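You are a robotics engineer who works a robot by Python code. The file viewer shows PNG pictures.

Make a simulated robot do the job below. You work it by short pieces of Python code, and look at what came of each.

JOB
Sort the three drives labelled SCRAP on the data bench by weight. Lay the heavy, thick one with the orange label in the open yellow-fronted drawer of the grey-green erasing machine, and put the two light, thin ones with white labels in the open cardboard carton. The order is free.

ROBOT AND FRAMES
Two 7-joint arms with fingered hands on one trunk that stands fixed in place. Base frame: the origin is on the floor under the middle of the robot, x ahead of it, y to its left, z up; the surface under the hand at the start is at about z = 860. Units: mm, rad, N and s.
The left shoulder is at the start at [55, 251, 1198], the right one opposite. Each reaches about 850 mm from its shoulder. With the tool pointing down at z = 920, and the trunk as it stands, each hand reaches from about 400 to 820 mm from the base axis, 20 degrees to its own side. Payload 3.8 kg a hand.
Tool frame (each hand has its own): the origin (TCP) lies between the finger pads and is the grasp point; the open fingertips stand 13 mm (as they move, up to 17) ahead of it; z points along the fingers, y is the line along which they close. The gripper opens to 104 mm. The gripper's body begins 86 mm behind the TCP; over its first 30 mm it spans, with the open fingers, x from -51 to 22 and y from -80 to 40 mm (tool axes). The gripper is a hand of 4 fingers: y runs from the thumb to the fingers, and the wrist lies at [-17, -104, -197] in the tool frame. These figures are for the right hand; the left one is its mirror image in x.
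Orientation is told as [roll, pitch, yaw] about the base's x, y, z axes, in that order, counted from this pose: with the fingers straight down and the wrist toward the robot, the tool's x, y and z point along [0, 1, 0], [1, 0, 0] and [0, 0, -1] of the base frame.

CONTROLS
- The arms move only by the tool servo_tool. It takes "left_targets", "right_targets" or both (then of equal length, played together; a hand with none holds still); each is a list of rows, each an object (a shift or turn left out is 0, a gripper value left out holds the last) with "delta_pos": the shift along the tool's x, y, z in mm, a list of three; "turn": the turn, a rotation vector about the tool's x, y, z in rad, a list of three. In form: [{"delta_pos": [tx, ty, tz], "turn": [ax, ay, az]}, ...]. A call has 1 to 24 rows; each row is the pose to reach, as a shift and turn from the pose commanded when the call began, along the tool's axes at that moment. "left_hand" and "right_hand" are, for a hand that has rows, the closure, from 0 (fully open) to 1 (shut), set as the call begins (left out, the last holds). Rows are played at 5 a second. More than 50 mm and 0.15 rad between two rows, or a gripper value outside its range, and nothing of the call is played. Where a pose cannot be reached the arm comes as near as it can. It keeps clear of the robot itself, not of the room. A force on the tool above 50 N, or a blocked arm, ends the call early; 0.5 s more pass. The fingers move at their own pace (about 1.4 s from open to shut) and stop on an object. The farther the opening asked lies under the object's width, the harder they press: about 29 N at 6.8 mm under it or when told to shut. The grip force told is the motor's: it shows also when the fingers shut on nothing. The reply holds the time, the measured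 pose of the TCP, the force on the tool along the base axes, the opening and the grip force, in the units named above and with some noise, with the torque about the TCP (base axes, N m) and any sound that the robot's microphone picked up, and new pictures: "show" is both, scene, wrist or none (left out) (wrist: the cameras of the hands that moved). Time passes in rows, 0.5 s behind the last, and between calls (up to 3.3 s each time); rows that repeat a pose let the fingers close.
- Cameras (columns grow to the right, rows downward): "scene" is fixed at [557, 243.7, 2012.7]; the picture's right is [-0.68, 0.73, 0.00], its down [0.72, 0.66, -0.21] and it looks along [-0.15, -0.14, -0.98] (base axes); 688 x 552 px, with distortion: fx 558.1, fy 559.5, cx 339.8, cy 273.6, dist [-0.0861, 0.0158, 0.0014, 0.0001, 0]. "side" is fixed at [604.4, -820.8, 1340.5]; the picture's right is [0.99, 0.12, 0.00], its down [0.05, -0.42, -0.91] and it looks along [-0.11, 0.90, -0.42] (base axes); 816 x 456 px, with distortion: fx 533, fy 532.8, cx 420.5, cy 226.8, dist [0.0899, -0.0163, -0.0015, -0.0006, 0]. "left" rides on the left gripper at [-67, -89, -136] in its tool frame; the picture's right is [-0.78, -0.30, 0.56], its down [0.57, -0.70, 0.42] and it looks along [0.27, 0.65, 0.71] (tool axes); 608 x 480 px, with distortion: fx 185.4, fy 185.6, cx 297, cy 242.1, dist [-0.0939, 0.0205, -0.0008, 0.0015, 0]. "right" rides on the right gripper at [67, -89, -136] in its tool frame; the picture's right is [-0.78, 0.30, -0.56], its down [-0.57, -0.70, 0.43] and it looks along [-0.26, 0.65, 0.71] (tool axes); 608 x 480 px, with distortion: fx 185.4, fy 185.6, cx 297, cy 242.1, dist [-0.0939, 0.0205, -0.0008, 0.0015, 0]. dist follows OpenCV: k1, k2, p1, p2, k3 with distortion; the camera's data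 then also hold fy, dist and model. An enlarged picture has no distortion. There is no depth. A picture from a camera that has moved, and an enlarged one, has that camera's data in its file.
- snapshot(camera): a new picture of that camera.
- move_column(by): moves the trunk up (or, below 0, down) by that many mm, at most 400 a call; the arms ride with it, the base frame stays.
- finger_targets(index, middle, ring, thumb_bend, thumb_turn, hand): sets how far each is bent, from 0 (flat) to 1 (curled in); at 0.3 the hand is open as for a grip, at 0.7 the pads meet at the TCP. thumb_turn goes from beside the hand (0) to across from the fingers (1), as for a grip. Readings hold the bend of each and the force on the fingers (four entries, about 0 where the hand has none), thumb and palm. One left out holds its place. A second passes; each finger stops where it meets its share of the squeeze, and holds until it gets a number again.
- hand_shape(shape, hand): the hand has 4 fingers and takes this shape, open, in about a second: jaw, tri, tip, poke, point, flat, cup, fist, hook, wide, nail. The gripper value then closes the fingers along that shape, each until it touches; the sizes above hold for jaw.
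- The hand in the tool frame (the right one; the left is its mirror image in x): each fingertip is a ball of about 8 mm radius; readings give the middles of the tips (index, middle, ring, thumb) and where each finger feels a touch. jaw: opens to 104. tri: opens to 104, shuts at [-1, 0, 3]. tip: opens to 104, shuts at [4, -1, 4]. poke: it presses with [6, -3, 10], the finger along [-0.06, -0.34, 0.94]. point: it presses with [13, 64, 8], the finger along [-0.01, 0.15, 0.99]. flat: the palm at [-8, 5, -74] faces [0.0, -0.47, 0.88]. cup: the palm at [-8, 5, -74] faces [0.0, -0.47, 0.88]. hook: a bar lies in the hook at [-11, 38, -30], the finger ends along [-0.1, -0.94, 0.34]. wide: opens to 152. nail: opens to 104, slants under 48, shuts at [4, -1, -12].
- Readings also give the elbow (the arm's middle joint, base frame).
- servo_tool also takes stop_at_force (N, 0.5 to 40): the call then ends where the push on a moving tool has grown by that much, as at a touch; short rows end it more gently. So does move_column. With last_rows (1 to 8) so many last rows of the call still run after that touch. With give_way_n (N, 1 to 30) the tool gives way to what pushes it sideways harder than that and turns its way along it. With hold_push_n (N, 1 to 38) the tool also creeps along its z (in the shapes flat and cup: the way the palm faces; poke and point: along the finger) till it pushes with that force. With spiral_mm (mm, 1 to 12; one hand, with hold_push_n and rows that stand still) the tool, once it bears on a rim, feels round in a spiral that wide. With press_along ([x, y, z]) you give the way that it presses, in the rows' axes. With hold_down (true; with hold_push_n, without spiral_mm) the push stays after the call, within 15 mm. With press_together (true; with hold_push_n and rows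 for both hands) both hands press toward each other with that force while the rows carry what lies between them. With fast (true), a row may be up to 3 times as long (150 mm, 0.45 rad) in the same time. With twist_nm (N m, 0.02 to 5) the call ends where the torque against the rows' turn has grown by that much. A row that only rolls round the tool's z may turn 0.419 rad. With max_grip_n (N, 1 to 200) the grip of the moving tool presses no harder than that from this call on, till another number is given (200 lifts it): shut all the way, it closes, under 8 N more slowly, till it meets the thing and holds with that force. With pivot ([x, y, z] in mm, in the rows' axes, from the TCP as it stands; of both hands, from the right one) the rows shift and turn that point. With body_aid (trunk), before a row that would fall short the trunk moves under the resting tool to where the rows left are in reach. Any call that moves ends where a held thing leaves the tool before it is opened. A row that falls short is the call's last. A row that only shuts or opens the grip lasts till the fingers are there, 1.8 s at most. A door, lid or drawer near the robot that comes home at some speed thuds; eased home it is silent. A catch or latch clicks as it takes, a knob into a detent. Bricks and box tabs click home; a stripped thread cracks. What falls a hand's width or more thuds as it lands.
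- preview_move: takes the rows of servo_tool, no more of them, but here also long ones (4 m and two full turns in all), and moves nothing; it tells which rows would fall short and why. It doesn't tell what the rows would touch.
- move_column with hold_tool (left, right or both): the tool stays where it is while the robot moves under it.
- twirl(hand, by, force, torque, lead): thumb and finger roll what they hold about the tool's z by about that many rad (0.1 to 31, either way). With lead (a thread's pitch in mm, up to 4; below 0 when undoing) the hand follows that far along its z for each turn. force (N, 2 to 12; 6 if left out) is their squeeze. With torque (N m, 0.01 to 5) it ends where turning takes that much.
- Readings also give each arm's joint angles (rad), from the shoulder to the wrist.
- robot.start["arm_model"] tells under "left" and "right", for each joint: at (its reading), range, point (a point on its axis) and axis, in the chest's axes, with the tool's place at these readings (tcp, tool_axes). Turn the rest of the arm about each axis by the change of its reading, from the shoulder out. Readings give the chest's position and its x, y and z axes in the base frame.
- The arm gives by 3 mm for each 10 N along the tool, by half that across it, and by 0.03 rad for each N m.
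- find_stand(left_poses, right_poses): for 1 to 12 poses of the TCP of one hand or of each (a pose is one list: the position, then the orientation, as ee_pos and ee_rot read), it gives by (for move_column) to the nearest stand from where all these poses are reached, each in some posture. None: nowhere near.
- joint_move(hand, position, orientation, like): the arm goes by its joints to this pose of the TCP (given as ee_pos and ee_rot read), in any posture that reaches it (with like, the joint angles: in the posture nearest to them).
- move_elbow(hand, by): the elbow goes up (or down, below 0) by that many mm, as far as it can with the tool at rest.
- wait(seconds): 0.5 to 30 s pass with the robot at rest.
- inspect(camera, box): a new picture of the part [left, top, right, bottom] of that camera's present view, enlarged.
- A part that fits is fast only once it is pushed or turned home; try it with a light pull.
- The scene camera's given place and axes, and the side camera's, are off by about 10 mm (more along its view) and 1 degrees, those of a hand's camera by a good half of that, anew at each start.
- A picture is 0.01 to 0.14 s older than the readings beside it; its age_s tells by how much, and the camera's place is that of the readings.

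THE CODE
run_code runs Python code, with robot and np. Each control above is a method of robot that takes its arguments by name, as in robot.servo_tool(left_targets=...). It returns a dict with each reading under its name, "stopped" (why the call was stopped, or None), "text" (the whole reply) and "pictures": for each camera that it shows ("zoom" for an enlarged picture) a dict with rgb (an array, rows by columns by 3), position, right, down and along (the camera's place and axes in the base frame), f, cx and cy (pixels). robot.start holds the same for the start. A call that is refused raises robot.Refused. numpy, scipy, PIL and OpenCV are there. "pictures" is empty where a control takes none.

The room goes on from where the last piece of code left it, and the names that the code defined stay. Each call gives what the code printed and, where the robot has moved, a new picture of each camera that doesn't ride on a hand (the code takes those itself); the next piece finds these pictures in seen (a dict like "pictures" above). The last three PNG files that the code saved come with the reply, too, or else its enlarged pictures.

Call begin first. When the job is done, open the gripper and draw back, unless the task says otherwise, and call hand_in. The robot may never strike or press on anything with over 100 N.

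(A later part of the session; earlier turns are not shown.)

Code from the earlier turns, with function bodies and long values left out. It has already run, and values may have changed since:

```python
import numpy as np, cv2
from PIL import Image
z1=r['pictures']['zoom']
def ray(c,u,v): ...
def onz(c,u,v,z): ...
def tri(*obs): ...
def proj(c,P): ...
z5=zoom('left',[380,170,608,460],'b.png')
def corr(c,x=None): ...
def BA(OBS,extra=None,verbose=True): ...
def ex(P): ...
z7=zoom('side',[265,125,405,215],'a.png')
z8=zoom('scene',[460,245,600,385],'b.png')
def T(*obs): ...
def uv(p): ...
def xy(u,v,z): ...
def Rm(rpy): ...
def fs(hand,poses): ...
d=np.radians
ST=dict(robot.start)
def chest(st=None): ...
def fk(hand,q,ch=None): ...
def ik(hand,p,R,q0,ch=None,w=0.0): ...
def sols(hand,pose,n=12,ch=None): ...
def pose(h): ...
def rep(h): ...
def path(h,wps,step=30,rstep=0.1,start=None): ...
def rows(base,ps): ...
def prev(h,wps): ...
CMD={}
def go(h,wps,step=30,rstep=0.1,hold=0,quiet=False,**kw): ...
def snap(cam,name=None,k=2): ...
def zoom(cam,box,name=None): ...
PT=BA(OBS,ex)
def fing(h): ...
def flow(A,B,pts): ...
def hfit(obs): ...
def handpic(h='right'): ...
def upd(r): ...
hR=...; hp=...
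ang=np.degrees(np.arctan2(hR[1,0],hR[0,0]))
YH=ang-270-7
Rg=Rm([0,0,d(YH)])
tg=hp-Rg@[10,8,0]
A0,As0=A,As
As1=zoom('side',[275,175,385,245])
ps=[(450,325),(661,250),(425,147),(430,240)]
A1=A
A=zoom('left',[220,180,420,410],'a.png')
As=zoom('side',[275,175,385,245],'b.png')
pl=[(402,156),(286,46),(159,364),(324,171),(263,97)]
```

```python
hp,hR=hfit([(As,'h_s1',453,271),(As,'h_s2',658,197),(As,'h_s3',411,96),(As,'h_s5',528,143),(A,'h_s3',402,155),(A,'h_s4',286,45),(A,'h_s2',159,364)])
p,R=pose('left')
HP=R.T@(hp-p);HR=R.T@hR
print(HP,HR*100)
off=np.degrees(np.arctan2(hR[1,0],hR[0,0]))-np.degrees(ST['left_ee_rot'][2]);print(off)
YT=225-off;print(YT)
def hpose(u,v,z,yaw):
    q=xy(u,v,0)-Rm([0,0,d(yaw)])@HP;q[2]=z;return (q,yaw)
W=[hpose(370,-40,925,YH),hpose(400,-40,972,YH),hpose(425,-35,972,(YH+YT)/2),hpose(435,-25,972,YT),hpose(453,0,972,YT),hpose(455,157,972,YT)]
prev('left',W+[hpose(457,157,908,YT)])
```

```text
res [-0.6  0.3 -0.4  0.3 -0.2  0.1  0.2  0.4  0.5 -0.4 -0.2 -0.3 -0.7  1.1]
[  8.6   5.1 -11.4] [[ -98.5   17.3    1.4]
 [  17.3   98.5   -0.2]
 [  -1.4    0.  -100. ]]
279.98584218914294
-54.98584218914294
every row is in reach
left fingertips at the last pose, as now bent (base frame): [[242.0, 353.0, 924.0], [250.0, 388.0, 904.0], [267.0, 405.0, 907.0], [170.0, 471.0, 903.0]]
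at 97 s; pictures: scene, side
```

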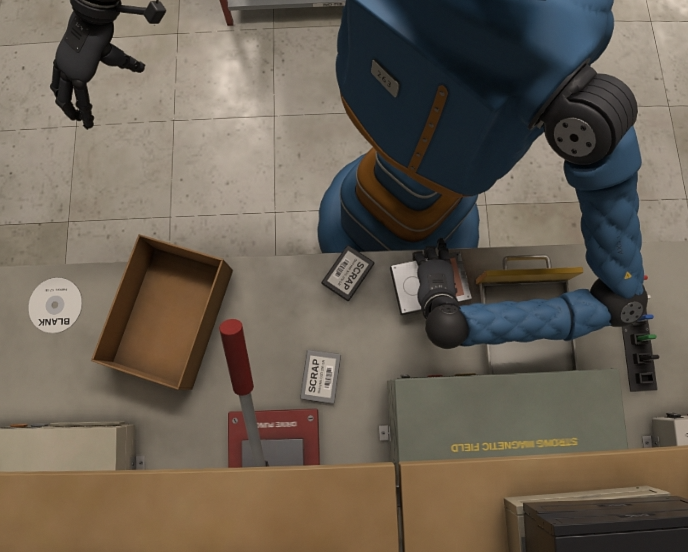

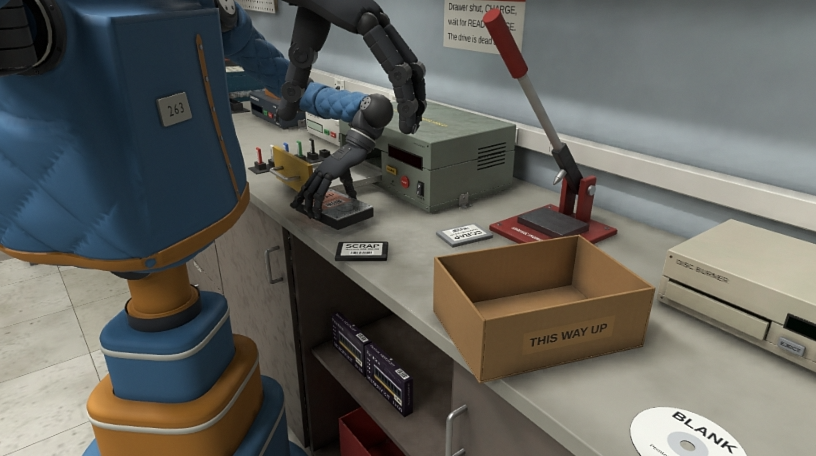

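```python
r=go('left',W[:4],step=12,rstep=0.06,hold=1);fing('left')
A2=zoom('left',[220,180,420,410],'a.png');print(flow(A,A2,[(402,156),(159,364),(324,171),(263,97)]))
L3=snap('left','b.png')
```

```text
left t 103.9 pos [316.6 289.5 972.7] rpy [ -0.3   0.1 -55.1] F [0.3, -0.2, -5.9] w 124.6 grip 16.3 elb [43.6, 570.8, 1244.5] q [-0.461, 1.456, 0.089, 2.358, 1.351, -0.724, -0.248] stop None
 forces [0.0, 8.4, 7.9, 0.0, 15.6, 0.0] touch [None, [10.0, 59.2, 2.9], [34.4, 55.1, -1.9], [-7.0, -42.2, -7.9]] tips [[-16.1, 87.9, -16.3], [10.8, 64.0, 2.8], [34.7, 58.0, 0.4], [-6.7, -49.9, 3.8]] meanF None T [0.04, 0.08, -0.01]
[[ -49.     4.3]
 [-124.   244.2]
 [ -97.3  -25.3]
 [-108.4  -54.5]]
at 104 s; pictures: scene, side, a.png, b.png
```

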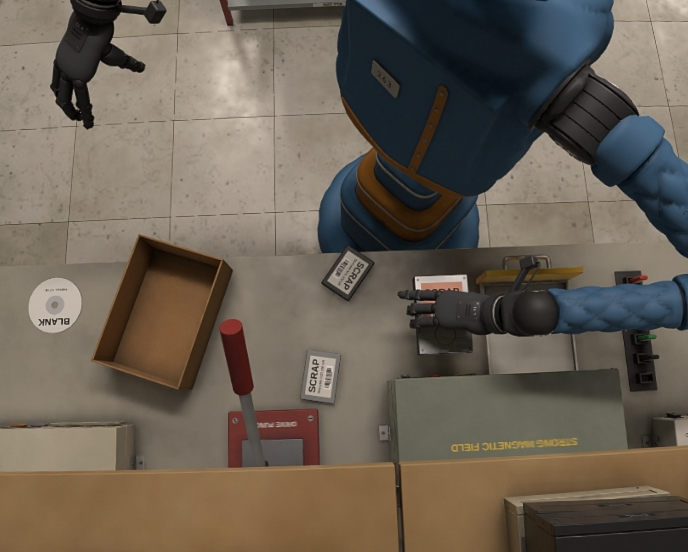

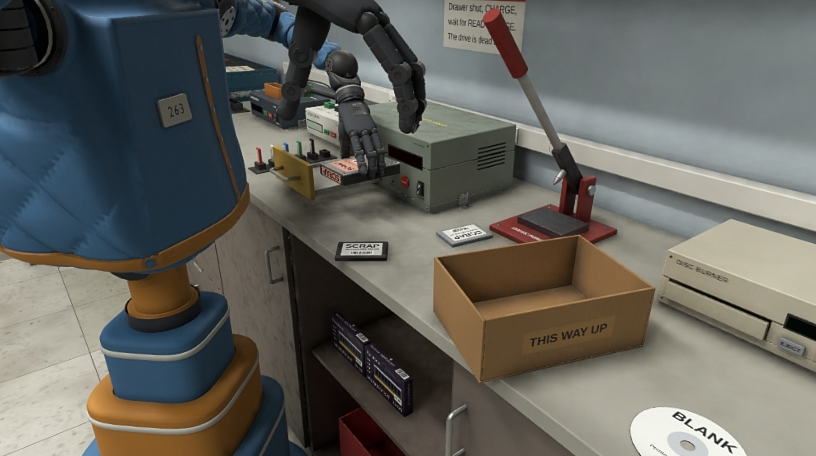

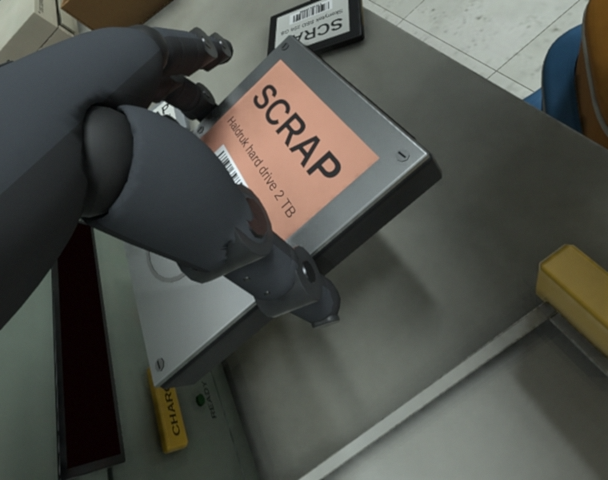

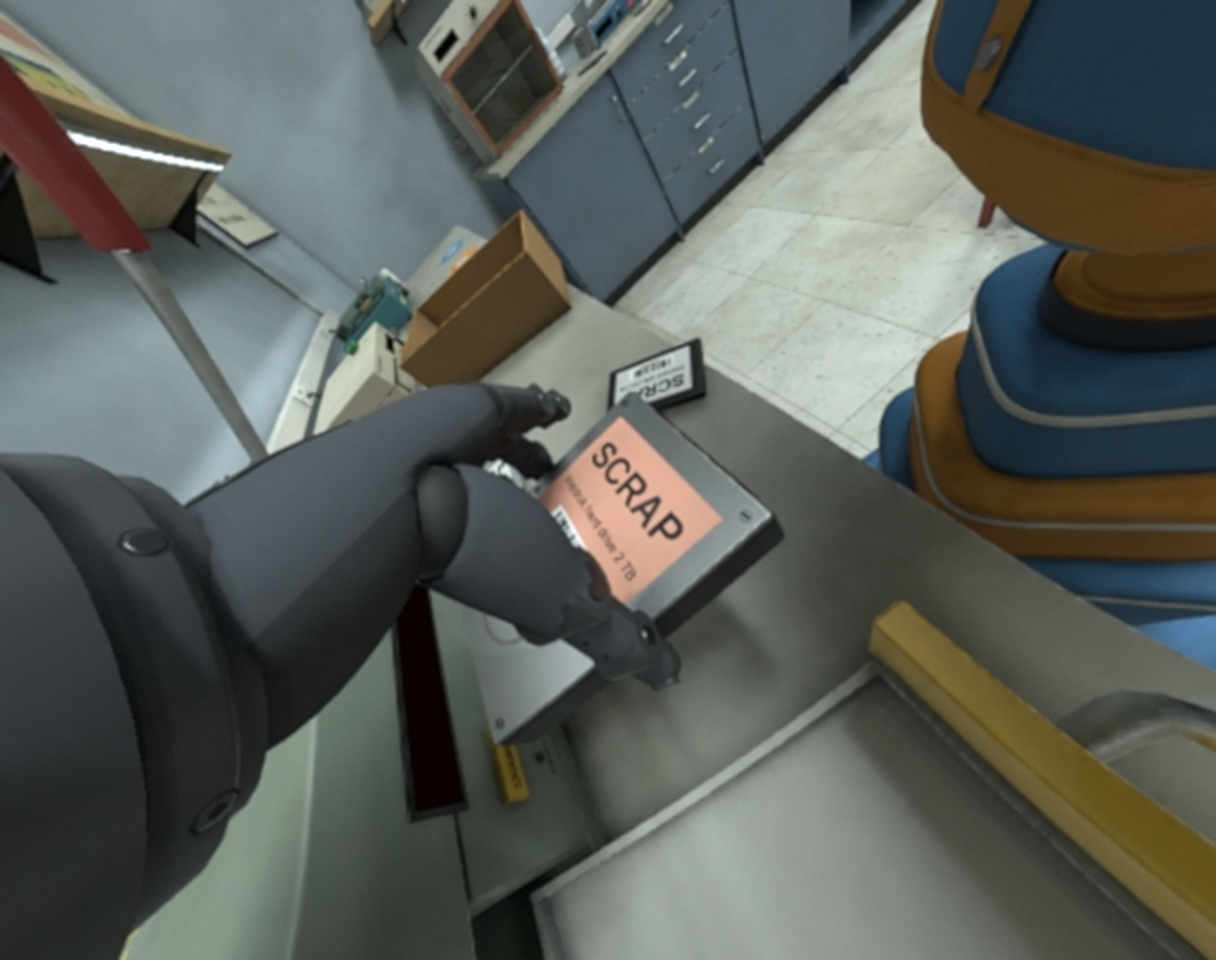

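```python
r=go('left',W[4:]+[hpose(457,157,935,YT)],step=12,rstep=0.06,hold=1,stop_at_force=8);fing('left')
L3=snap('left','a.png')
z=zoom('scene',[460,245,600,385],'b.png')
z=zoom('side',[265,115,405,205],'c.png')
```

```text
left t 113.4 pos [200.9 434.9 934.8] rpy [ -0.1   0.4 -54.8] F [-0.1, 0.0, -5.2] w 124.5 grip 15.4 elb [-138.4, 458.6, 1116.5] q [-0.813, 0.635, 0.833, 2.182, 1.543, -1.4, -1.121] stop None
 forces [0.1, 8.2, 7.6, 0.1, 15.2, 0.1] touch [None, [10.1, 58.6, 3.1], [34.1, 53.8, 1.0], [-6.1, -42.4, -7.9]] tips [[-16.1, 87.9, -16.3], [10.8, 64.0, 2.8], [34.7, 58.0, 0.4], [-6.7, -49.9, 3.8]] meanF None T [-0.02, 0.08, 0.01]
at 113 s; pictures: scene, side, a.png, b.png, c.png
```

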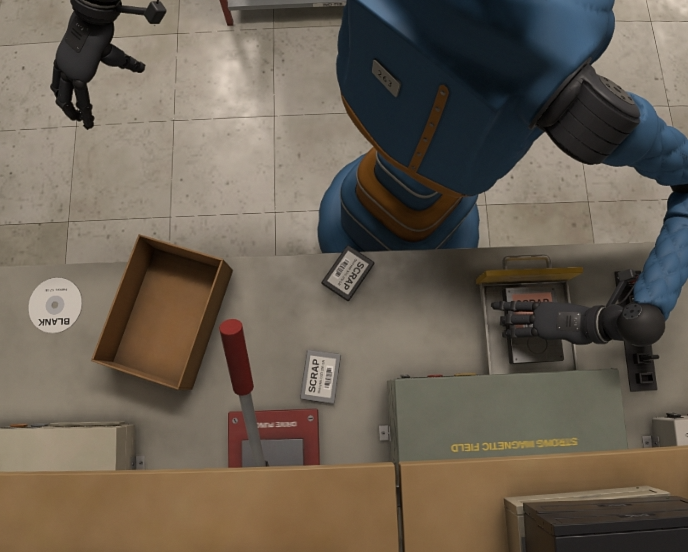

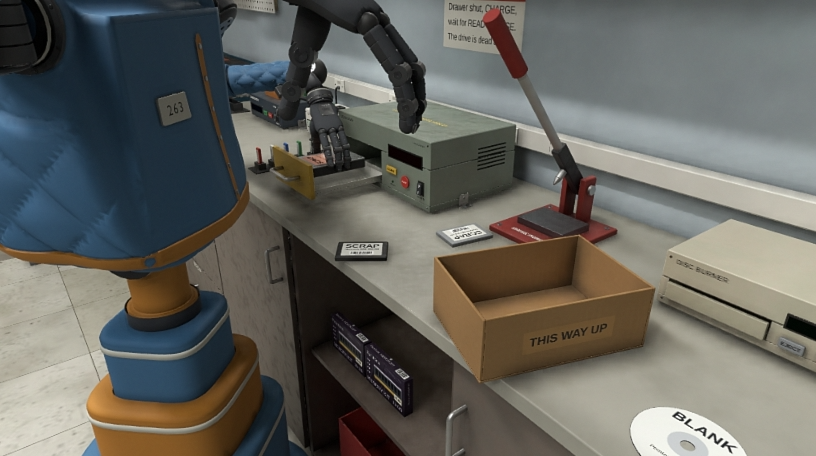

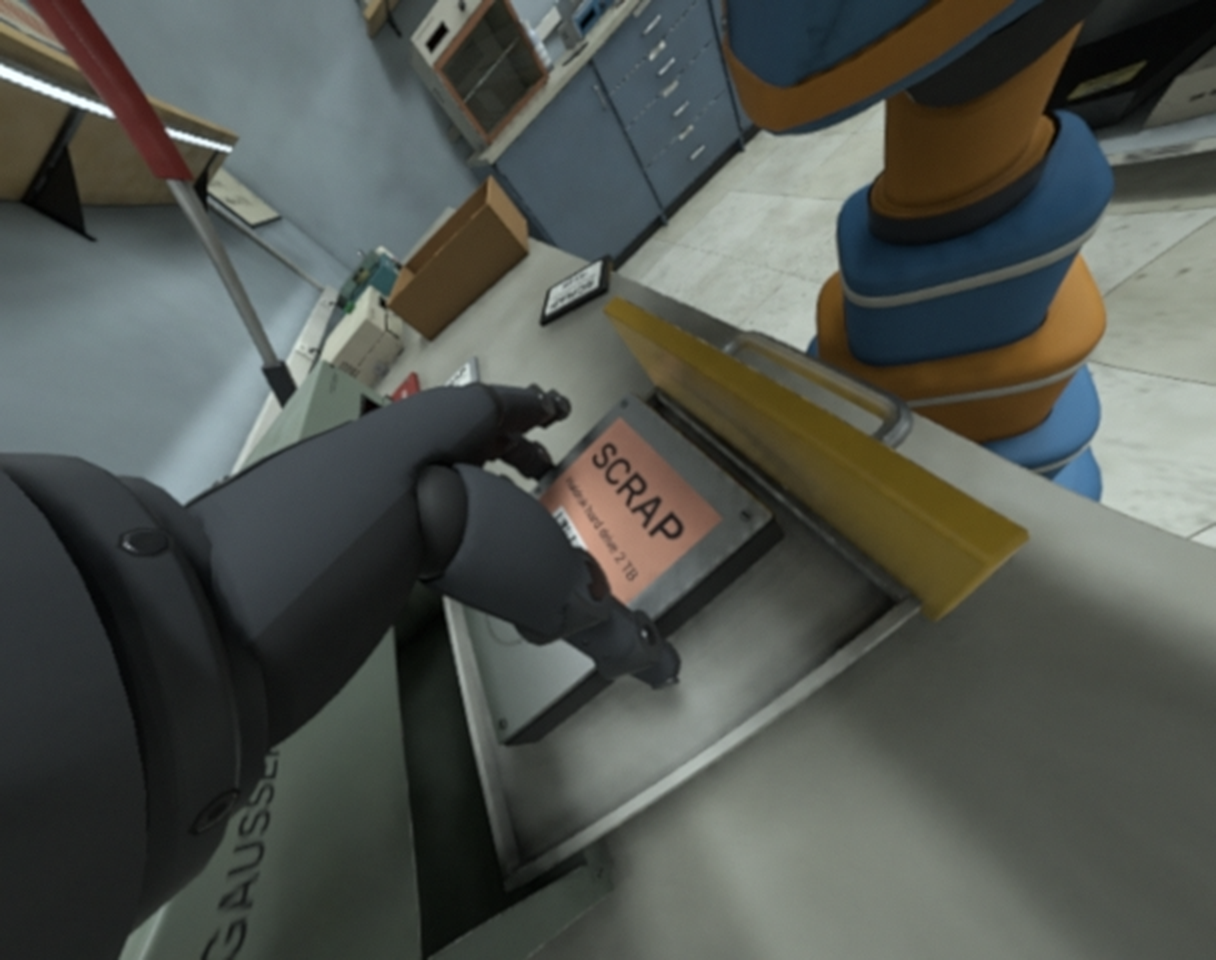

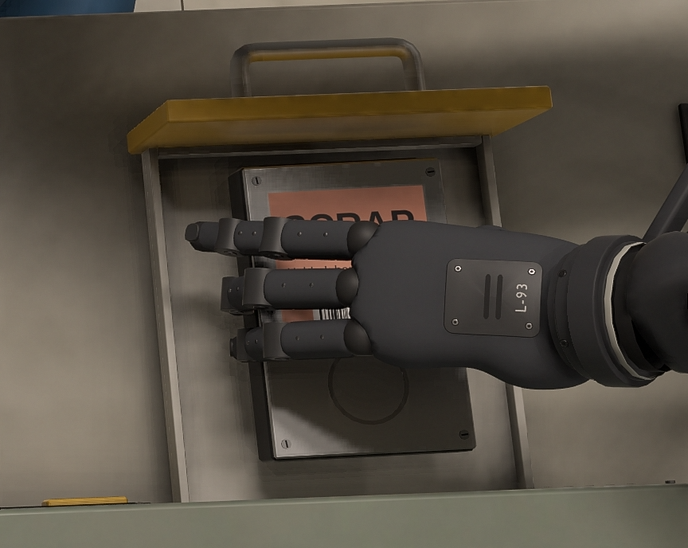

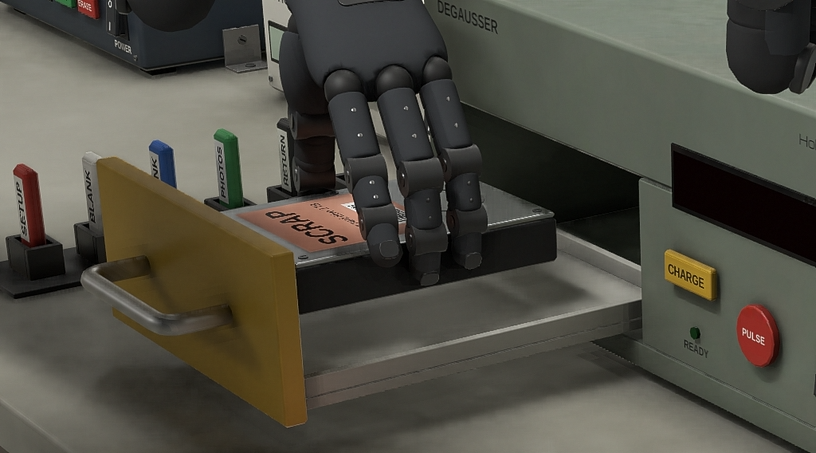

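```python
r=go('left',[hpose(461,158,920,YT)],step=4,stop_at_force=5,quiet=True)
r=go('left',[hpose(461,158,903,YT)],step=1.5,stop_at_force=5,quiet=True)
r=upd(robot.wait(seconds=1));rep('left');fing('left')
z=zoom('side',[265,115,405,205],'c.png');L3=snap('left','a.png')
```

```text
!! stopped in row 10 (left hand): the force on the tool changed by as much as was asked; the commanded pose now lies on the row's line, as far along as the tool got err 6.618995216129039
time: 117.1
left_ee_pos: [202.6, 436.9, 909.4]
left_ee_rot: [0.001, 0.01, -0.956]
left_ft_force: [-1.5, 0.1, -5.1]
left_wrist_torque: [0.04, 0.1, 0.01]
left_width: 124.9
left_finger_force: 16.5
left_shape: fingers
left_bend: [0.06, 0.28, 0.3, 0.07, 0.94]
left_finger forces: [0.0, 8.6, 7.3, 0.0, 15.8, 0.0]
left_fingertips: [[-16.1, 87.9, -16.3], [10.8, 64.0, 2.8], [35.5, 59.7, 1.5], [-6.7, -49.9, 3.8]]
left_touch: [-, [10.2, 59.3, 2.9], [34.1, 53.9, 0.2], [-5.9, -41.9, -6.4]]
left_joint angles: [-0.792, 0.627, 0.766, 2.124, 1.506, -1.363, -1.171]
left_elbow: [-137.2, 453.7, 1107.0]
right_ee_pos: [470.7, -330.3, 1232.5]
right_ee_rot: [-0.001, 0.002, 0.0]
right_ft_force: [-0.2, -0.7, 0.5]
right_wrist_torque: [0.01, 0.01, -0.03]
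right_width: 99.0
right_finger_force: 0.1
right_shape: jaw
right_bend: [0.3, 0.3, 0.3, 0.32, 0.98]
right_finger forces: [0.0, 0.0, 0.0, 0.0, 0.0, 0.1]
right_fingertips: [[11.9, 59.3, 2.7], [-10.6, 60.3, 3.6], [-34.9, 59.8, -0.2], [0.1, -60.6, 1.7]]
right_joint angles: [1.583, 1.197, -1.059, 2.066, -1.836, 1.569, -2.335]
right_elbow: [177.4, -542.4, 1301.4]
left joints allow a turn about the tool's z of: [2.967, -1.396]
trunk travel left (down, up): [-441.0, 315.0]
chest position: [18.4, 0.7, 1289.8]
chest axes: [[0.999, 0.0, -0.0449], [0.0, 1.0, -0.0004], [0.0449, 0.0004, 0.999]]
stopped in row 10 (left hand): the force on the tool changed by as much as was asked; the commanded pose now lies on the row's line, as far along as the tool got
left t 118.1 pos [202.6 436.9 909.4] rpy [  0.1   0.5 -54.8] F [0.3, 0.6, -5.1] w 124.9 grip 15.8 elb [-137.2, 453.7, 1107.0] q [-0.792, 0.627, 0.766, 2.122, 1.506, -1.363, -1.173] stop None
 forces [0.0, 8.7, 7.5, 0.1, 15.8, 0.1] touch [None, [10.4, 59.5, 2.5], [33.9, 54.2, -1.0], [-5.9, -42.1, -6.9]] tips [[-16.1, 87.9, -16.3], [10.8, 64.0, 2.8], [35.5, 59.7, 1.5], [-6.7, -49.9, 3.8]] meanF [-0.15, 0.03, -4.54] T [0.08, 0.12, 0.04]
at 118 s; pictures: scene, side, c.png, a.png
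```

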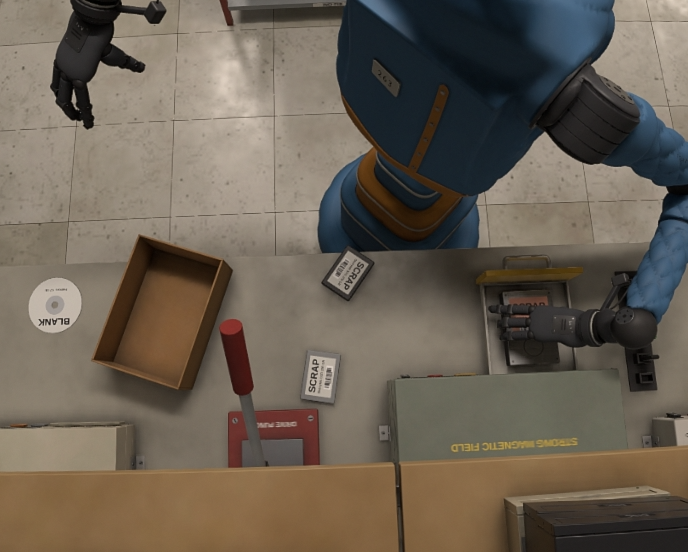

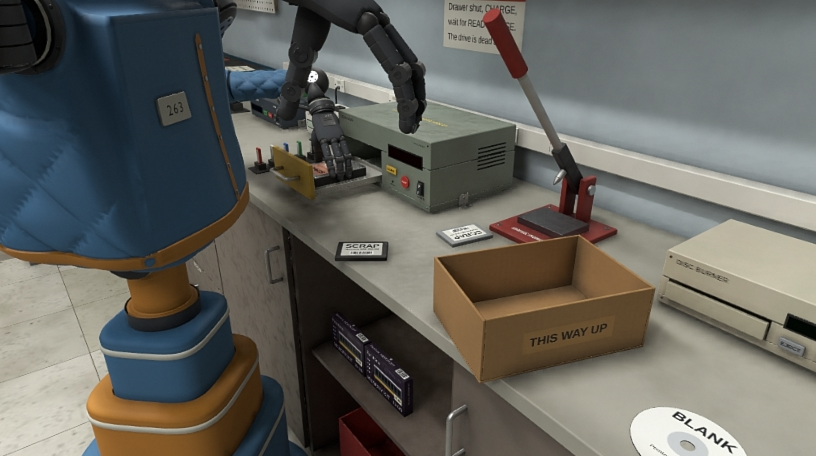

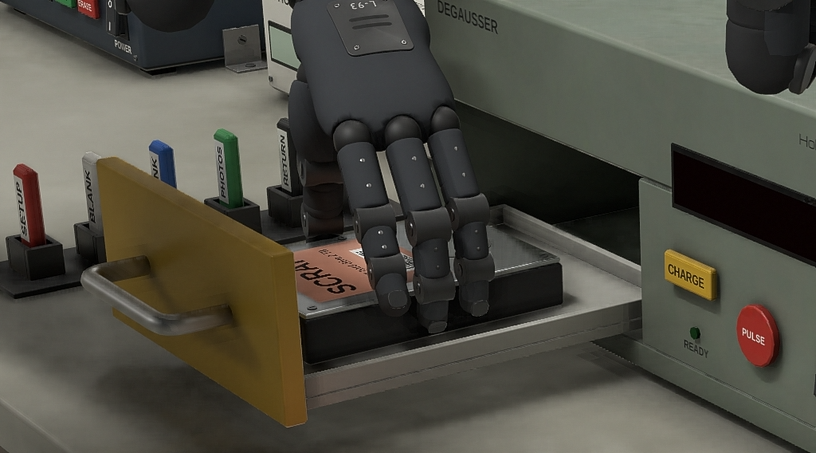

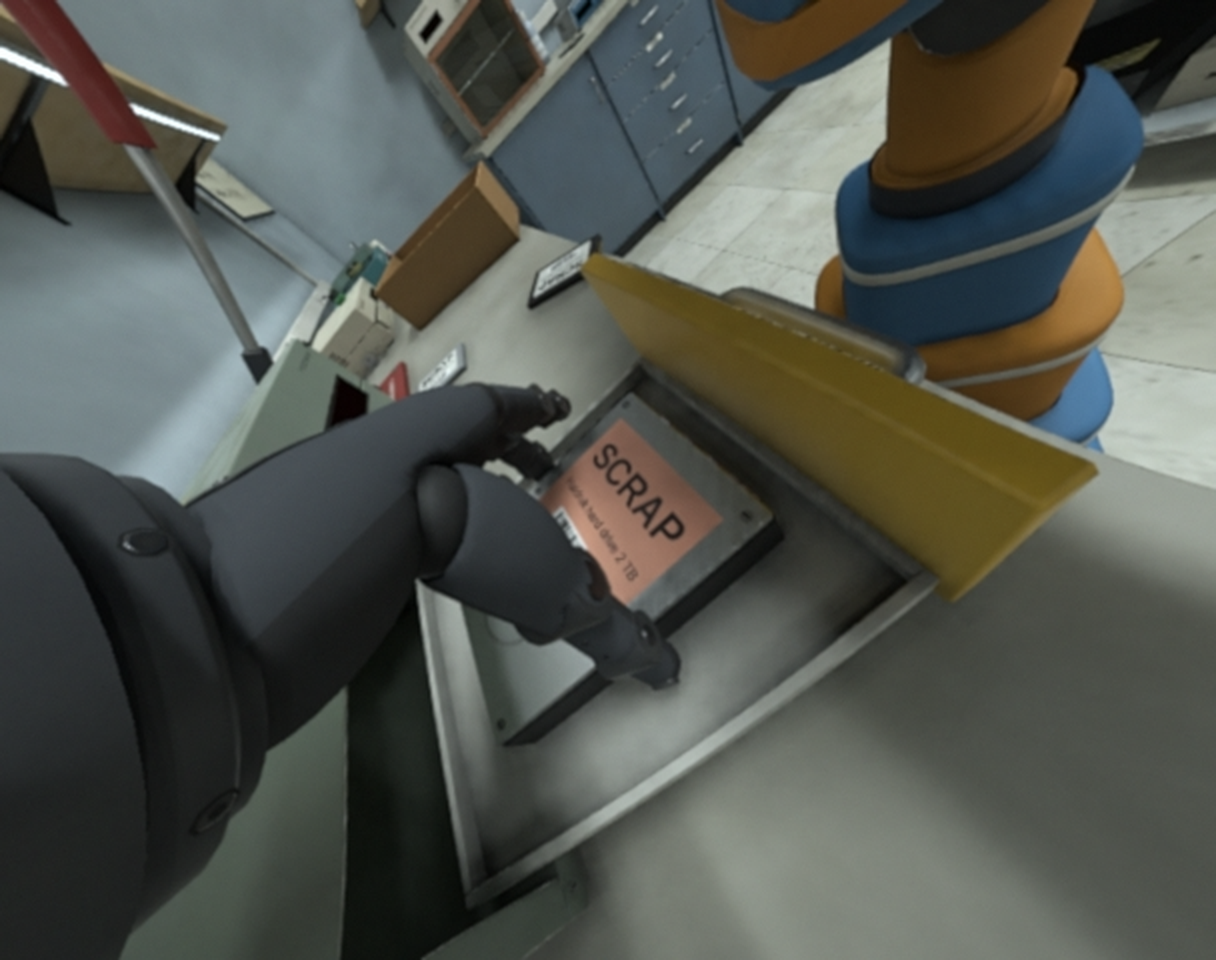

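```python
p,R=pose('left')
r=go('left',[(p+[0,0,-1.6],R)],step=1,hold=3);fing('left')
if ST['left_mean force'][2]<-2.5:
    r=go('left',[(CMD['left'][0]+[0,0,-1.0],R)],step=1,hold=3);fing('left')
r=upd(robot.finger_targets(hand='left',middle=0.2,ring=0.2,thumb_bend=0.24));rep('left');fing('left')
if max(ST['left_finger forces'])<0.6:
    p,R=pose('left')
    r=go('left',[(p+[0,0,35],R)],step=5,stop_at_force=4)
    r=go('left',[(p+[0,0,90],R)],step=15)
z=zoom('side',[265,115,405,205],'c.png');L3=snap('left','a.png')
```

```text
left t 119.2 pos [203.2 438.5 908.9] rpy [  0.1   0.6 -54.7] F [-1.4, 0.8, -0.2] w 125.0 grip 16.1 elb [-135.9, 460.1, 1110.7] q [-0.791, 0.628, 0.764, 2.121, 1.504, -1.361, -1.173] stop None
 forces [0.0, 8.3, 7.1, 0.1, 16.8, 0.1] touch [None, [9.8, 59.0, 3.0], [33.9, 54.2, -0.8], [-6.2, -42.3, -7.8]] tips [[-16.1, 87.9, -16.3], [10.8, 64.0, 2.8], [35.5, 59.7, 1.5], [-6.7, -49.9, 3.8]] meanF [-0.91, 0.67, -0.85] T [0.12, 0.08, -0.01]
left t 120.2 pos [202.5 438.  907.6] rpy [  0.1   0.4 -54.7] F [0.8, 0.4, 0.0] w 138.9 grip 0.1 elb [-134.0, 455.1, 1107.8] q [-0.791, 0.623, 0.761, 2.115, 1.506, -1.358, -1.182] stop None
 forces [0.0, 0.0, 0.0, 0.0, 0.0, 0.0] touch None tips [[-16.1, 87.9, -16.3], [11.0, 77.8, 0.0], [36.6, 73.1, -5.0], [-5.5, -64.7, -0.2]] meanF [-0.01, 0.34, 0.08] T [0.01, -0.04, 0.02]
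left t 122.0 pos [202.8 438.7 941.8] rpy [  0.1   0.4 -54.8] F [-0.9, 0.0, -0.7] w 138.9 grip 0.0 elb [-135.6, 462.8, 1118.4] q [-0.812, 0.648, 0.853, 2.178, 1.562, -1.414, -1.115] stop None
left t 123.2 pos [203.1 439.1 997.3] rpy [  0.1   0.4 -54.8] F [-0.8, -0.2, -1.0] w 138.8 grip 0.0 elb [-131.4, 476.6, 1127.7] q [-0.826, 0.693, 1.005, 2.255, 1.663, -1.501, -1.004] stop None
at 123 s; pictures: scene, side, c.png, a.png
```

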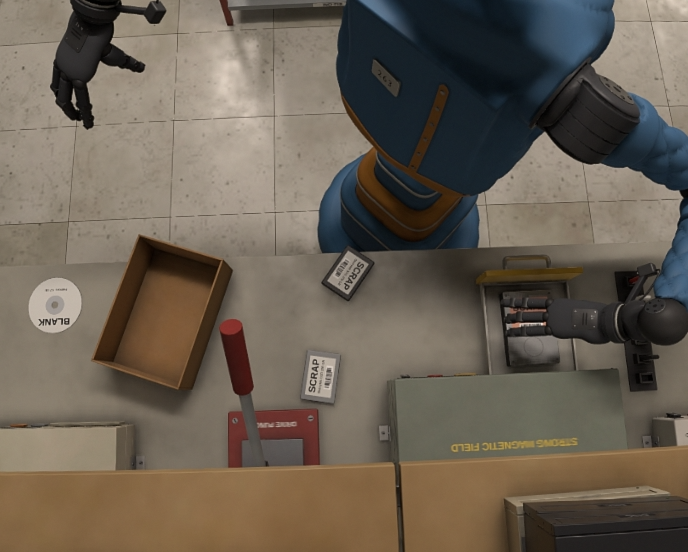

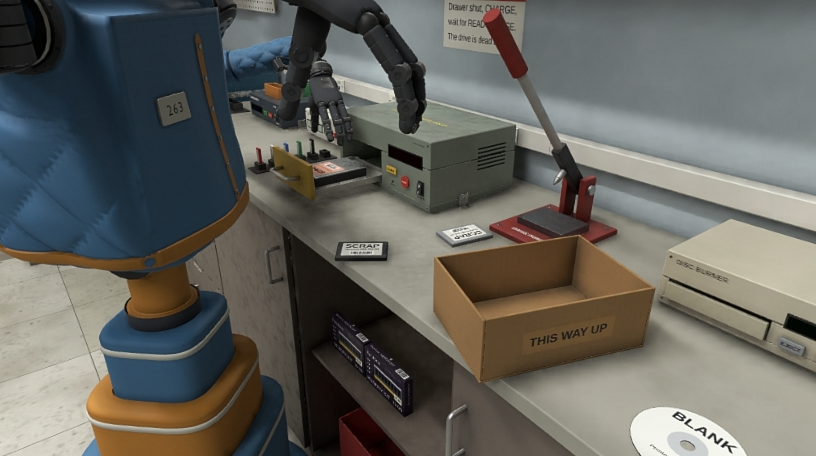

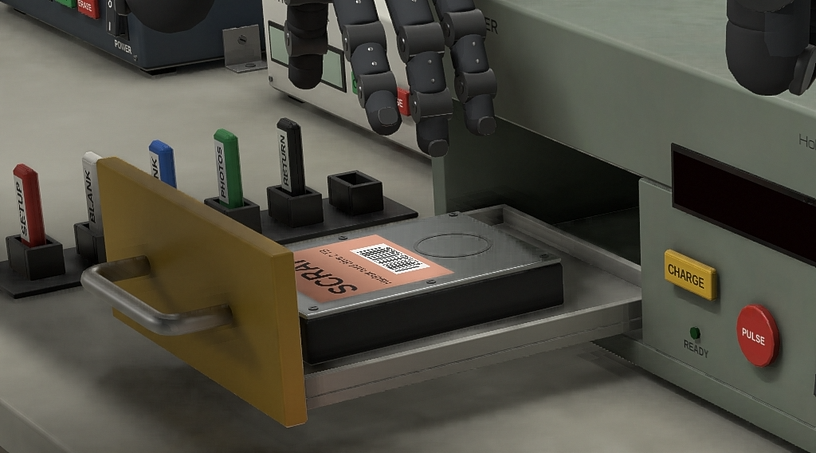

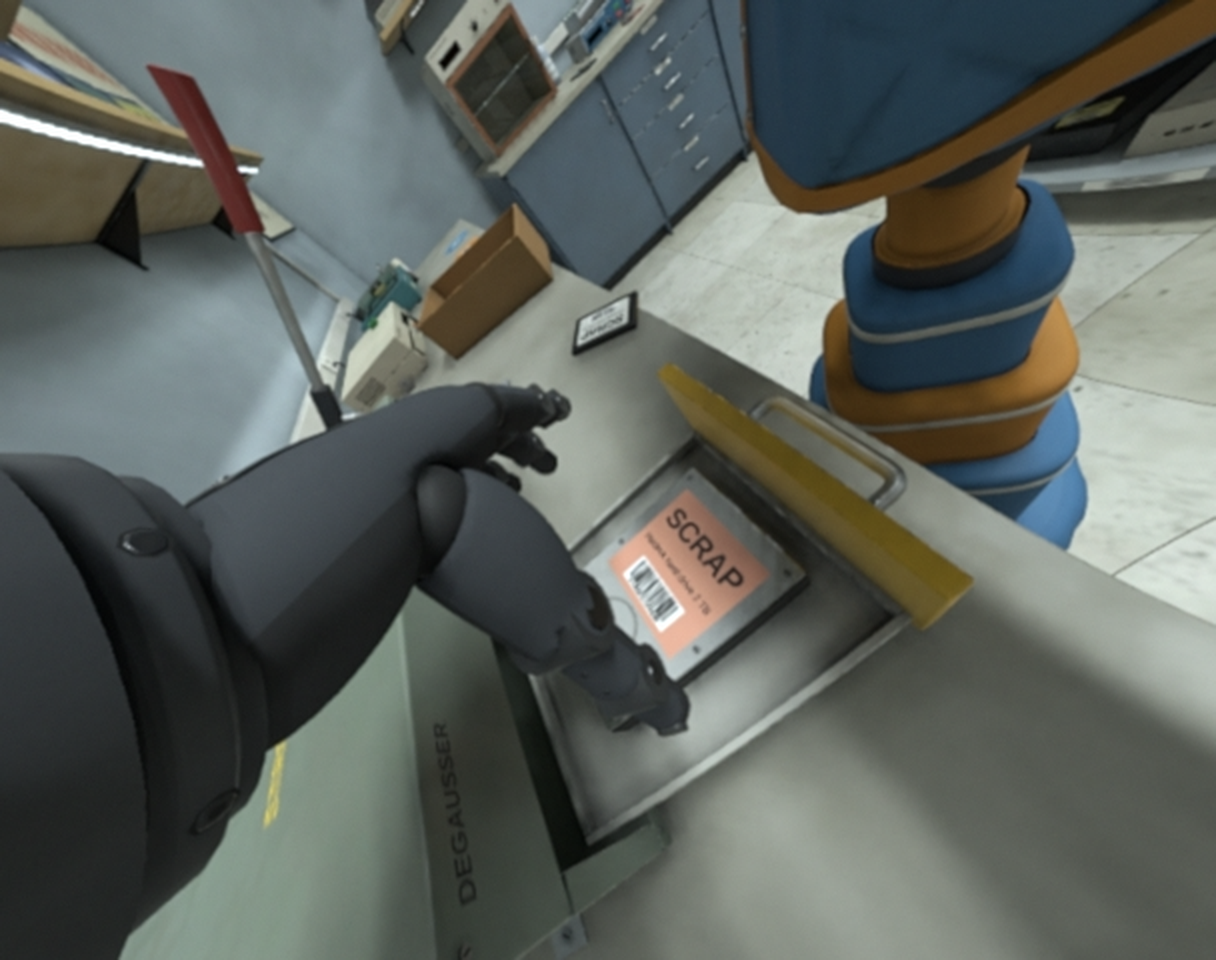

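```python
r=go('left',[([225,425,1050],-55),([310,360,1110],-60)],step=25)
upd(robot.hand_shape(shape='tri',hand='left'))
r=upd(robot.move_column(by=-140,hold_tool='both'));CMD.clear();rep('left');rep('right');print(ST['chest position'],ST['chest axes'],ST['trunk travel left (down, up)'])
dc=np.mean([PT[k] for k in('d_st','d_et','d_eb','d_sb')],0);dd=PT['d_et']-PT['d_st']+PT['d_eb']-PT['d_sb'];print(dc,np.degrees(np.arctan2(dd[1],dd[0])))
cc=(PT['c1']+PT['c3'])/2;cl=np.array([np.cos(d(26)),np.sin(d(26)),0]);print(cc)
for ps_ in ([450,-200,1100,0,0,d(40)],[372,89,1000,0,0,d(98)],[372,89,872,0,0,d(98)],[*(cc+50*cl)[:2],876,0,0,d(26)],[*(cc+50*cl)[:2],1000,0,0,d(26)]):
    print(ps_);sols('right',ps_,10)
```

```text
left t 125.2 pos [ 310.6  361.2 1111.1] rpy [ -0.3   0.1 -60. ] F [-0.7, -0.5, 0.2] w 138.8 grip 0.1 elb [6.4, 565.4, 1216.7] q [-0.585, 1.258, 0.862, 2.274, 1.85, -1.34, -0.55] stop None
left t 128.8 pos [ 310.3  361.8 1111.8] rpy [ -0.2  -0.1 -60. ] F [-0.3, -0.4, 0.3] w 97.1 grip 0.0 elb [65.8, 575.9, 1123.6] q [-0.358, 1.405, 1.192, 2.211, 2.161, -1.609, -0.335] stop None
right t 128.8 pos [ 469.9 -329.3 1232.7] rpy [-0.1  0.1  0. ] F [0.0, -0.8, 0.5] w 99.0 grip 0.1 elb [242.8, -513.1, 1213.4] q [1.951, 1.03, -0.913, 1.862, -1.681, 1.927, -2.396] stop None
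[50.5, 1.0, 1152.9] [[0.9916, 0.0, -0.129], [0.0, 1.0, -0.0003], [0.129, 0.0003, 0.9916]] [-301.0, 455.0]
[372.4  88.8 869.2] 8.259152972777695
[ 688.1 -118.7  958.6]
[450, -200, 1100, 0, 0, np.float64(0.6981317007977318)]
0 [ 1.62  1.02 -0.96  2.15 -1.58  1.46 -2.7 ] elbow [ 258.1 -512.4 1153.8] wrist [ 380.8 -280.  1296.6] margin 0.30
1 [ 1.43  0.92 -0.71  2.15 -1.65  1.62 -2.71] elbow [ 276.9 -495.1 1116.7] wrist [ 380.8 -280.  1296.6] margin 0.29
5 [ 1.85  1.07 -1.24  2.15 -1.51  1.32 -2.71] elbow [ 241.5 -521.3 1188. ] wrist [ 380.8 -280.  1296.6] margin 0.30
6 [ 1.23  0.69 -0.4   2.15  1.35 -1.9   0.39] elbow [ 307.5 -447.7 1060.2] wrist [ 380.8 -279.9 1296.6] margin 0.11
9 [ 1.19  0.61 -0.33  2.15  1.3  -1.99  0.37] elbow [ 316.  -428.8 1045.5] wrist [ 380.8 -279.9 1296.6] margin 0.02
[372, 89, 1000, 0, 0, np.float64(1.710422666954443)]
2 [ 1.98  0.26 -1.73  1.87 -1.21  0.77  2.94] elbow [ 373.9 -306.9 1237. ] wrist [ 403.1  -12.1 1196.6] margin 0.06
[372, 89, 872, 0, 0, np.float64(1.710422666954443)]
2 [ 1.42  0.27 -1.53  1.85 -1.73  0.97  2.97] elbow [ 373.1 -309.6 1064.1] wrist [ 403.1  -12.1 1068.6] margin 0.04
[np.float64(733.047518970378), np.float64(-96.81410699632362), 876, 0, 0, np.float64(0.4537856055185257)]
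0 [ 1.55  0.23 -1.55  0.82 -1.77  0.83 -2.96] elbow [ 384.1 -297.  1106.2] wrist [ 646.5 -157.7 1072.6] margin 0.04
1 [ 1.55  0.23 -1.54  0.82 -1.79  0.83 -2.96] elbow [ 383.9 -296.9 1104.7] wrist [ 646.5 -157.7 1072.6] margin 0.04
3 [ 1.22 -0.37  0.51  0.82  2.84  1.23  2.58] elbow [ 350.2 -148.8 1033.1] wrist [ 646.5 -157.7 1072.6] margin 0.02
5 [ 1.71  0.2  -1.97  0.82 -1.4   0.66 -2.96] elbow [ 388.1 -289.8 1144.7] wrist [ 646.5 -157.7 1072.6] margin 0.04
6 [ 1.2  -0.01 -0.4   0.82  0.46 -1.2  -0.15] elbow [ 362.9 -236.9 1021.1] wrist [ 646.6 -157.6 1072.6] margin 0.39
7 [ 1.22 -0.37  0.51  0.82 -0.3  -1.23 -0.56] elbow [ 350.3 -149.2 1033. ] wrist [ 646.6 -157.6 1072.6] margin 0.03
8 [ 1.52  0.23 -1.46  0.82 -1.85  0.87 -2.97] elbow [ 382.8 -296.4 1097.3] wrist [ 646.5 -157.7 1072.6] margin 0.03
9 [ 1.21  0.   -0.44  0.82  0.48 -1.19 -0.14] elbow [ 363.6 -240.2 1022.4] wrist [ 646.6 -157.6 1072.6] margin 0.41
[np.float64(733.047518970378), np.float64(-96.81410699632362), 1000, 0, 0, np.float64(0.4537856055185257)]
0 [ 1.72  0.24 -1.43  0.85 -1.76  1.06 -2.97] elbow [ 386.4 -301.1 1161.9] wrist [ 646.5 -157.7 1196.6] margin 0.03
1 [ 1.73  0.25 -1.47  0.85 -1.72  1.04 -2.97] elbow [ 386.2 -301.6 1166.1] wrist [ 646.5 -157.7 1196.6] margin 0.03
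2 [ 1.38 -0.06 -0.26  0.85 -2.77  1.44  2.98] elbow [ 380.7 -224.  1076.9] wrist [ 646.5 -157.7 1196.6] margin 0.02
3 [ 1.41 -0.36  0.47  0.85  2.84  1.45  2.65] elbow [ 367.6 -149.1 1089.1] wrist [ 646.5 -157.7 1196.6] margin 0.02
5 [ 1.83  0.25 -1.7   0.85 -1.52  0.94 -2.96] elbow [ 384.4 -301.3 1188.8] wrist [ 646.5 -157.7 1196.6] margin 0.04
6 [ 1.42  0.05 -0.55  0.85  0.63 -1.38 -0.04] elbow [ 384.4 -252.4 1088.5] wrist [ 646.6 -157.6 1196.6] margin 0.45
7 [ 1.4  -0.34  0.41  0.85 -0.25 -1.46 -0.47] elbow [ 368.7 -154.1 1086.3] wrist [ 646.6 -157.6 1196.6] margin 0.06
8 [ 1.78  0.25 -1.59  0.85 -1.61  0.99 -2.96] elbow [ 385.3 -302.1 1178.4] wrist [ 646.5 -157.7 1196.6] margin 0.04
9 [ 1.38 -0.06 -0.26  0.85  0.37 -1.44 -0.16] elbow [ 380.7 -224.1 1077. ] wrist [ 646.6 -157.6 1196.6] margin 0.34
at 129 s; pictures: scene, side
```

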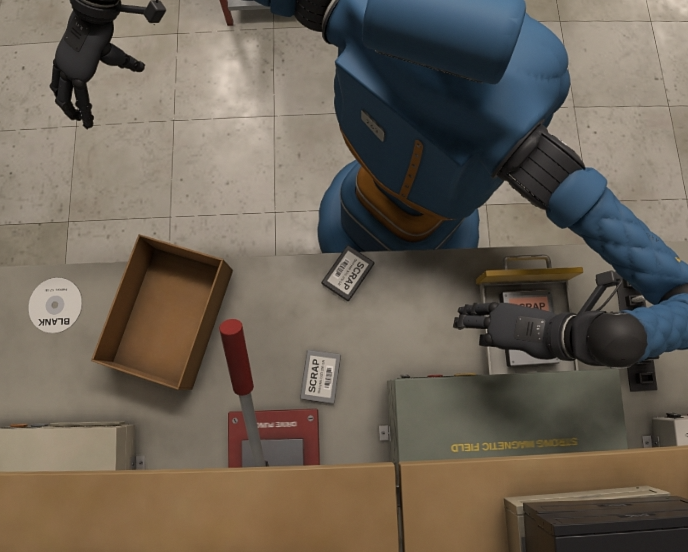

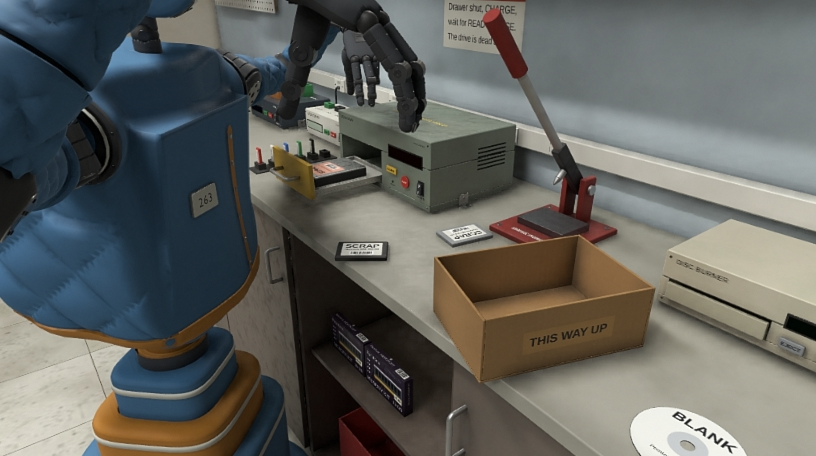

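```python
q0=np.array(ST['right_joint angles'])
for tp,yw in (([420,-380,1120],0),([450,-330,1150],10),([420,-330,1100],20)):
    ql=np.array([1.7,1.2,-1.2,2.1,1.4,-1.4,0.7])
    q1,e=ik('right',np.array(tp,float),Rm([0,0,d(yw)]),ql,w=0.05);print(tp,np.array2string(q1,precision=2),e)
    qs,e=ik('right',np.array(tp,float),Rm([0,0,d(yw)]),q1+[0,0,0,0,-np.pi,-2*q1[5],-np.pi],w=0.05)
    for s in np.linspace(0,1,7):
        p,R,pts=fk('right',qs+(q1-qs)*s);print('  ',p,'cam',p+R@[67,-89,-136],'elb',pts[3])
```

```text
[420, -380, 1120] [ 1.82  1.48 -1.09  2.21  1.51 -1.57  0.72] 3.797286249573441e-06
   [ 420. -380. 1120.] cam [ 331. -313. 1256.] elb [ 119.8 -570.  1171.3]
   [ 403.8 -226.  1203.2] cam [ 336.1 -299.2 1347.9] elb [ 119.8 -570.  1171.3]
   [ 399.2 -193.8 1357. ] cam [ 373.  -362.9 1397.2] elb [ 119.8 -570.  1171.4]
   [ 457.5 -279.3 1442.7] cam [ 414.  -418.6 1344.6] elb [ 119.8 -570.  1171.4]
   [ 528.1 -376.3 1382. ] cam [ 403.6 -400.7 1260.3] elb [ 119.8 -570.  1171.4]
   [ 523.4 -404.8 1235.3] cam [ 357.8 -345.8 1235.7] elb [ 119.9 -570.  1171.4]
   [ 420. -380. 1120.] cam [ 331. -313. 1256.] elb [ 119.9 -570.  1171.4]
[450, -330, 1150] [ 1.87  1.27 -1.08  2.09  1.55 -1.6   0.65] 3.2345183456057924e-05
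   [ 450. -330. 1150.] cam [ 350.7 -279.5 1286. ] elb [ 181.6 -552.  1185.5]
   [ 414.5 -179.8 1239.3] cam [ 352.1 -265.5 1379.5] elb [ 181.6 -552.  1185.5]
   [ 402.5 -153.8 1397.9] cam [ 395.8 -326.1 1432.4] elb [ 181.6 -552.  1185.5]
   [ 471.2 -237.5 1484.5] cam [ 448.  -377.7 1381. ] elb [ 181.7 -552.  1185.5]
   [ 557.2 -324.7 1419.7] cam [ 440.1 -360.2 1293.5] elb [ 181.7 -552.  1185.5]
   [ 558.1 -347.  1267.4] cam [ 386.3 -309.6 1265.4] elb [ 181.7 -552.  1185.5]
   [ 450. -330. 1150.] cam [ 350.7 -279.5 1286. ] elb [ 181.7 -552.  1185.5]
[420, -330, 1100] [ 1.77  1.45 -1.11  2.23  1.62 -1.41  0.48] 7.87174359784006e-06
   [ 420. -330. 1100.] cam [ 313.5 -297.5 1236. ] elb [ 131.8 -567.9 1168.8]
   [ 387.9 -193.1 1193.1] cam [ 324.3 -282.6 1330.4] elb [ 131.8 -567.9 1168.8]
   [ 394.6 -173.3 1341.4] cam [ 375.2 -343.4 1381.5] elb [ 131.8 -567.9 1168.8]
   [ 467.7 -252.3 1413. ] cam [ 425.4 -400.5 1328.3] elb [ 131.8 -567.9 1168.8]
   [ 540.5 -335.  1345.4] cam [ 413.2 -389.4 1237. ] elb [ 131.8 -567.9 1168.8]
   [ 528.9 -355.4 1203.6] cam [ 354.2 -336.3 1206.1] elb [ 131.8 -567.9 1168.8]
   [ 420. -330. 1100.] cam [ 313.5 -297.5 1236. ] elb [ 131.9 -567.9 1168.8]
at 129 s; pictures: none, as the robot has not moved
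```

```python
r=go('right',[([430,-350,1130],10)])
q1,e=ik('right',np.array([430,-350,1130.]),Rm([0,0,d(10)]),np.array([1.8,1.3,-1.1,2.1,1.5,-1.5,0.6]),w=0.05)
try:
    r=upd(robot.joint_move(hand='right',position=[430,-350,1130],orientation=[0,0,d(10)],like=[float(x) for x in q1]));CMD.clear();rep('right')
except robot.Refused as e: print(e)
```

```text
right t 132.2 pos [ 430.  -349.3 1128. ] rpy [-0.1 -0.1 10. ] F [-0.2, -0.2, 0.5] w 99.0 grip 0.1 elb [146.5, -564.0, 1168.3] q [1.705, 1.396, -0.932, 2.175, -1.573, 1.571, -2.536] stop None
right t 138.0 pos [ 429.7 -350.9 1129.4] rpy [ 0.   0.1 10. ] F [-0.5, -0.6, -0.4] w 99.0 grip 0.0 elb [146.2, -563.2, 1172.1] q [1.663, 1.391, -0.899, 2.176, 1.56, -1.571, 0.607] stop None
at 138 s; pictures: scene, side
```

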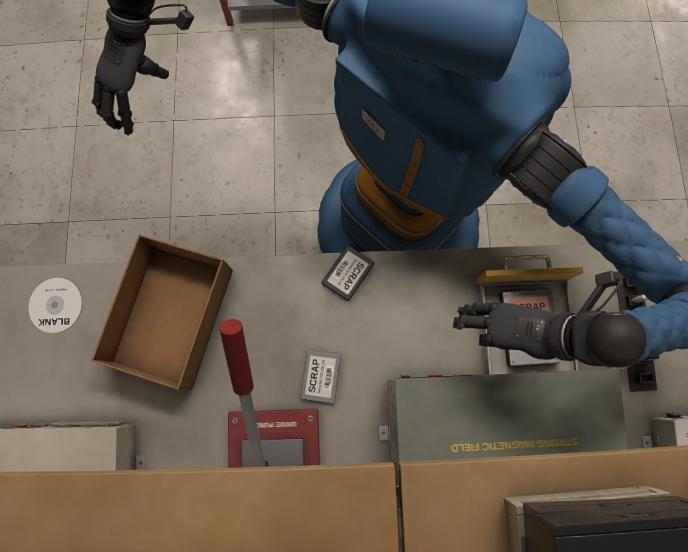

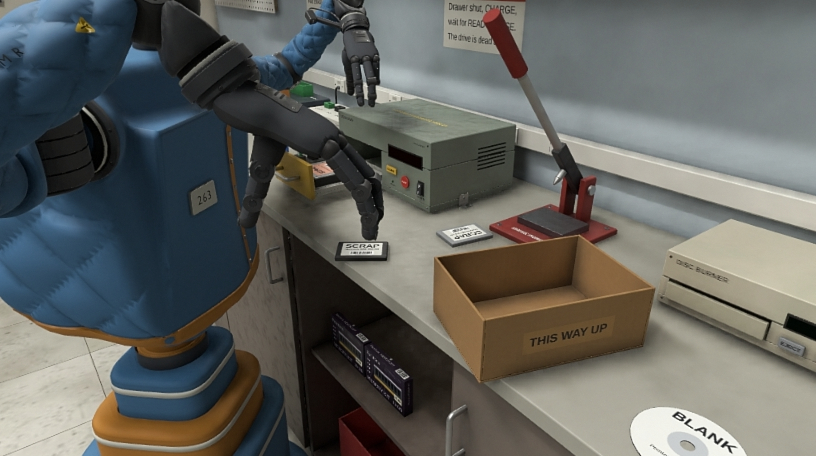

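```python
upd(robot.hand_shape(shape='tri',hand='right'))
prev('right',[([420,-100,1050],60),([372,89,980],98.3),([372,89,872],98.3),([372,89,1020],98.3),([520,-100,1020],50),([733,-97,1020],26),([733,-97,876],26)])
r=go('right',[([420,-100,1050],60)])
R1=snap('right','a.png')
def around(cam,c,P,m=25,name=None):
    px=proj(corr(c),P);lo=np.maximum(px.min(0)-m,0);hi=np.minimum(px.max(0)+m,[608,480] if cam in('left','right') else c['rgb'].shape[1::-1])
    z=zoom(cam,[*lo,*hi],name);print(proj(corr(z),P).tolist());return z
DK=['d_st','d_et','d_eb','d_sb'];GK=['g_st','g_et','g_eb','g_sb']
y3=around('right',R1,[PT[k] for k in DK],name='a.png')
r=go('right',[([372,89,960],98.3)])
R2=snap('right','c.png')
y4=around('right',R2,[PT[k] for k in DK],name='b.png')
```

```text
every row is in reach
right fingertips at the last pose, as now bent (base frame): [[782.0, -60.0, 875.0], [793.0, -80.0, 874.0], [741.0, -126.0, 931.0], [680.0, -123.0, 877.0]]
right t 144.1 pos [ 421.4  -99.6 1053. ] rpy [-0.5 -0.3 59.8] F [-0.3, -0.1, -0.6] w 101.6 grip 0.2 elb [308.3, -462.6, 1131.5] q [1.532, 0.803, -1.047, 2.215, 1.499, -1.351, 0.347] stop None
[[161.69556509972904, 152.48197811314787], [445.9103615231752, 199.71518386027137], [471.73908320249114, 344.106788560747], [171.00581853692734, 324.3402436436199]]
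right t 147.4 pos [373.5  90.1 962.6] rpy [-0.1  0.1 98.4] F [0.3, -0.2, 0.7] w 101.6 grip 0.0 elb [376.4, -301.6, 1080.8] q [1.424, 0.236, -1.274, 1.892, 1.463, -1.227, -0.133] stop None
[[270.9193667778907, 87.83304255300703], [461.9815288616043, 210.60339831137526], [410.0784682321553, 371.67788868080277], [169.07915774212574, 246.62420049518494]]
at 148 s; pictures: scene, side, a.png, c.png, b.png
```

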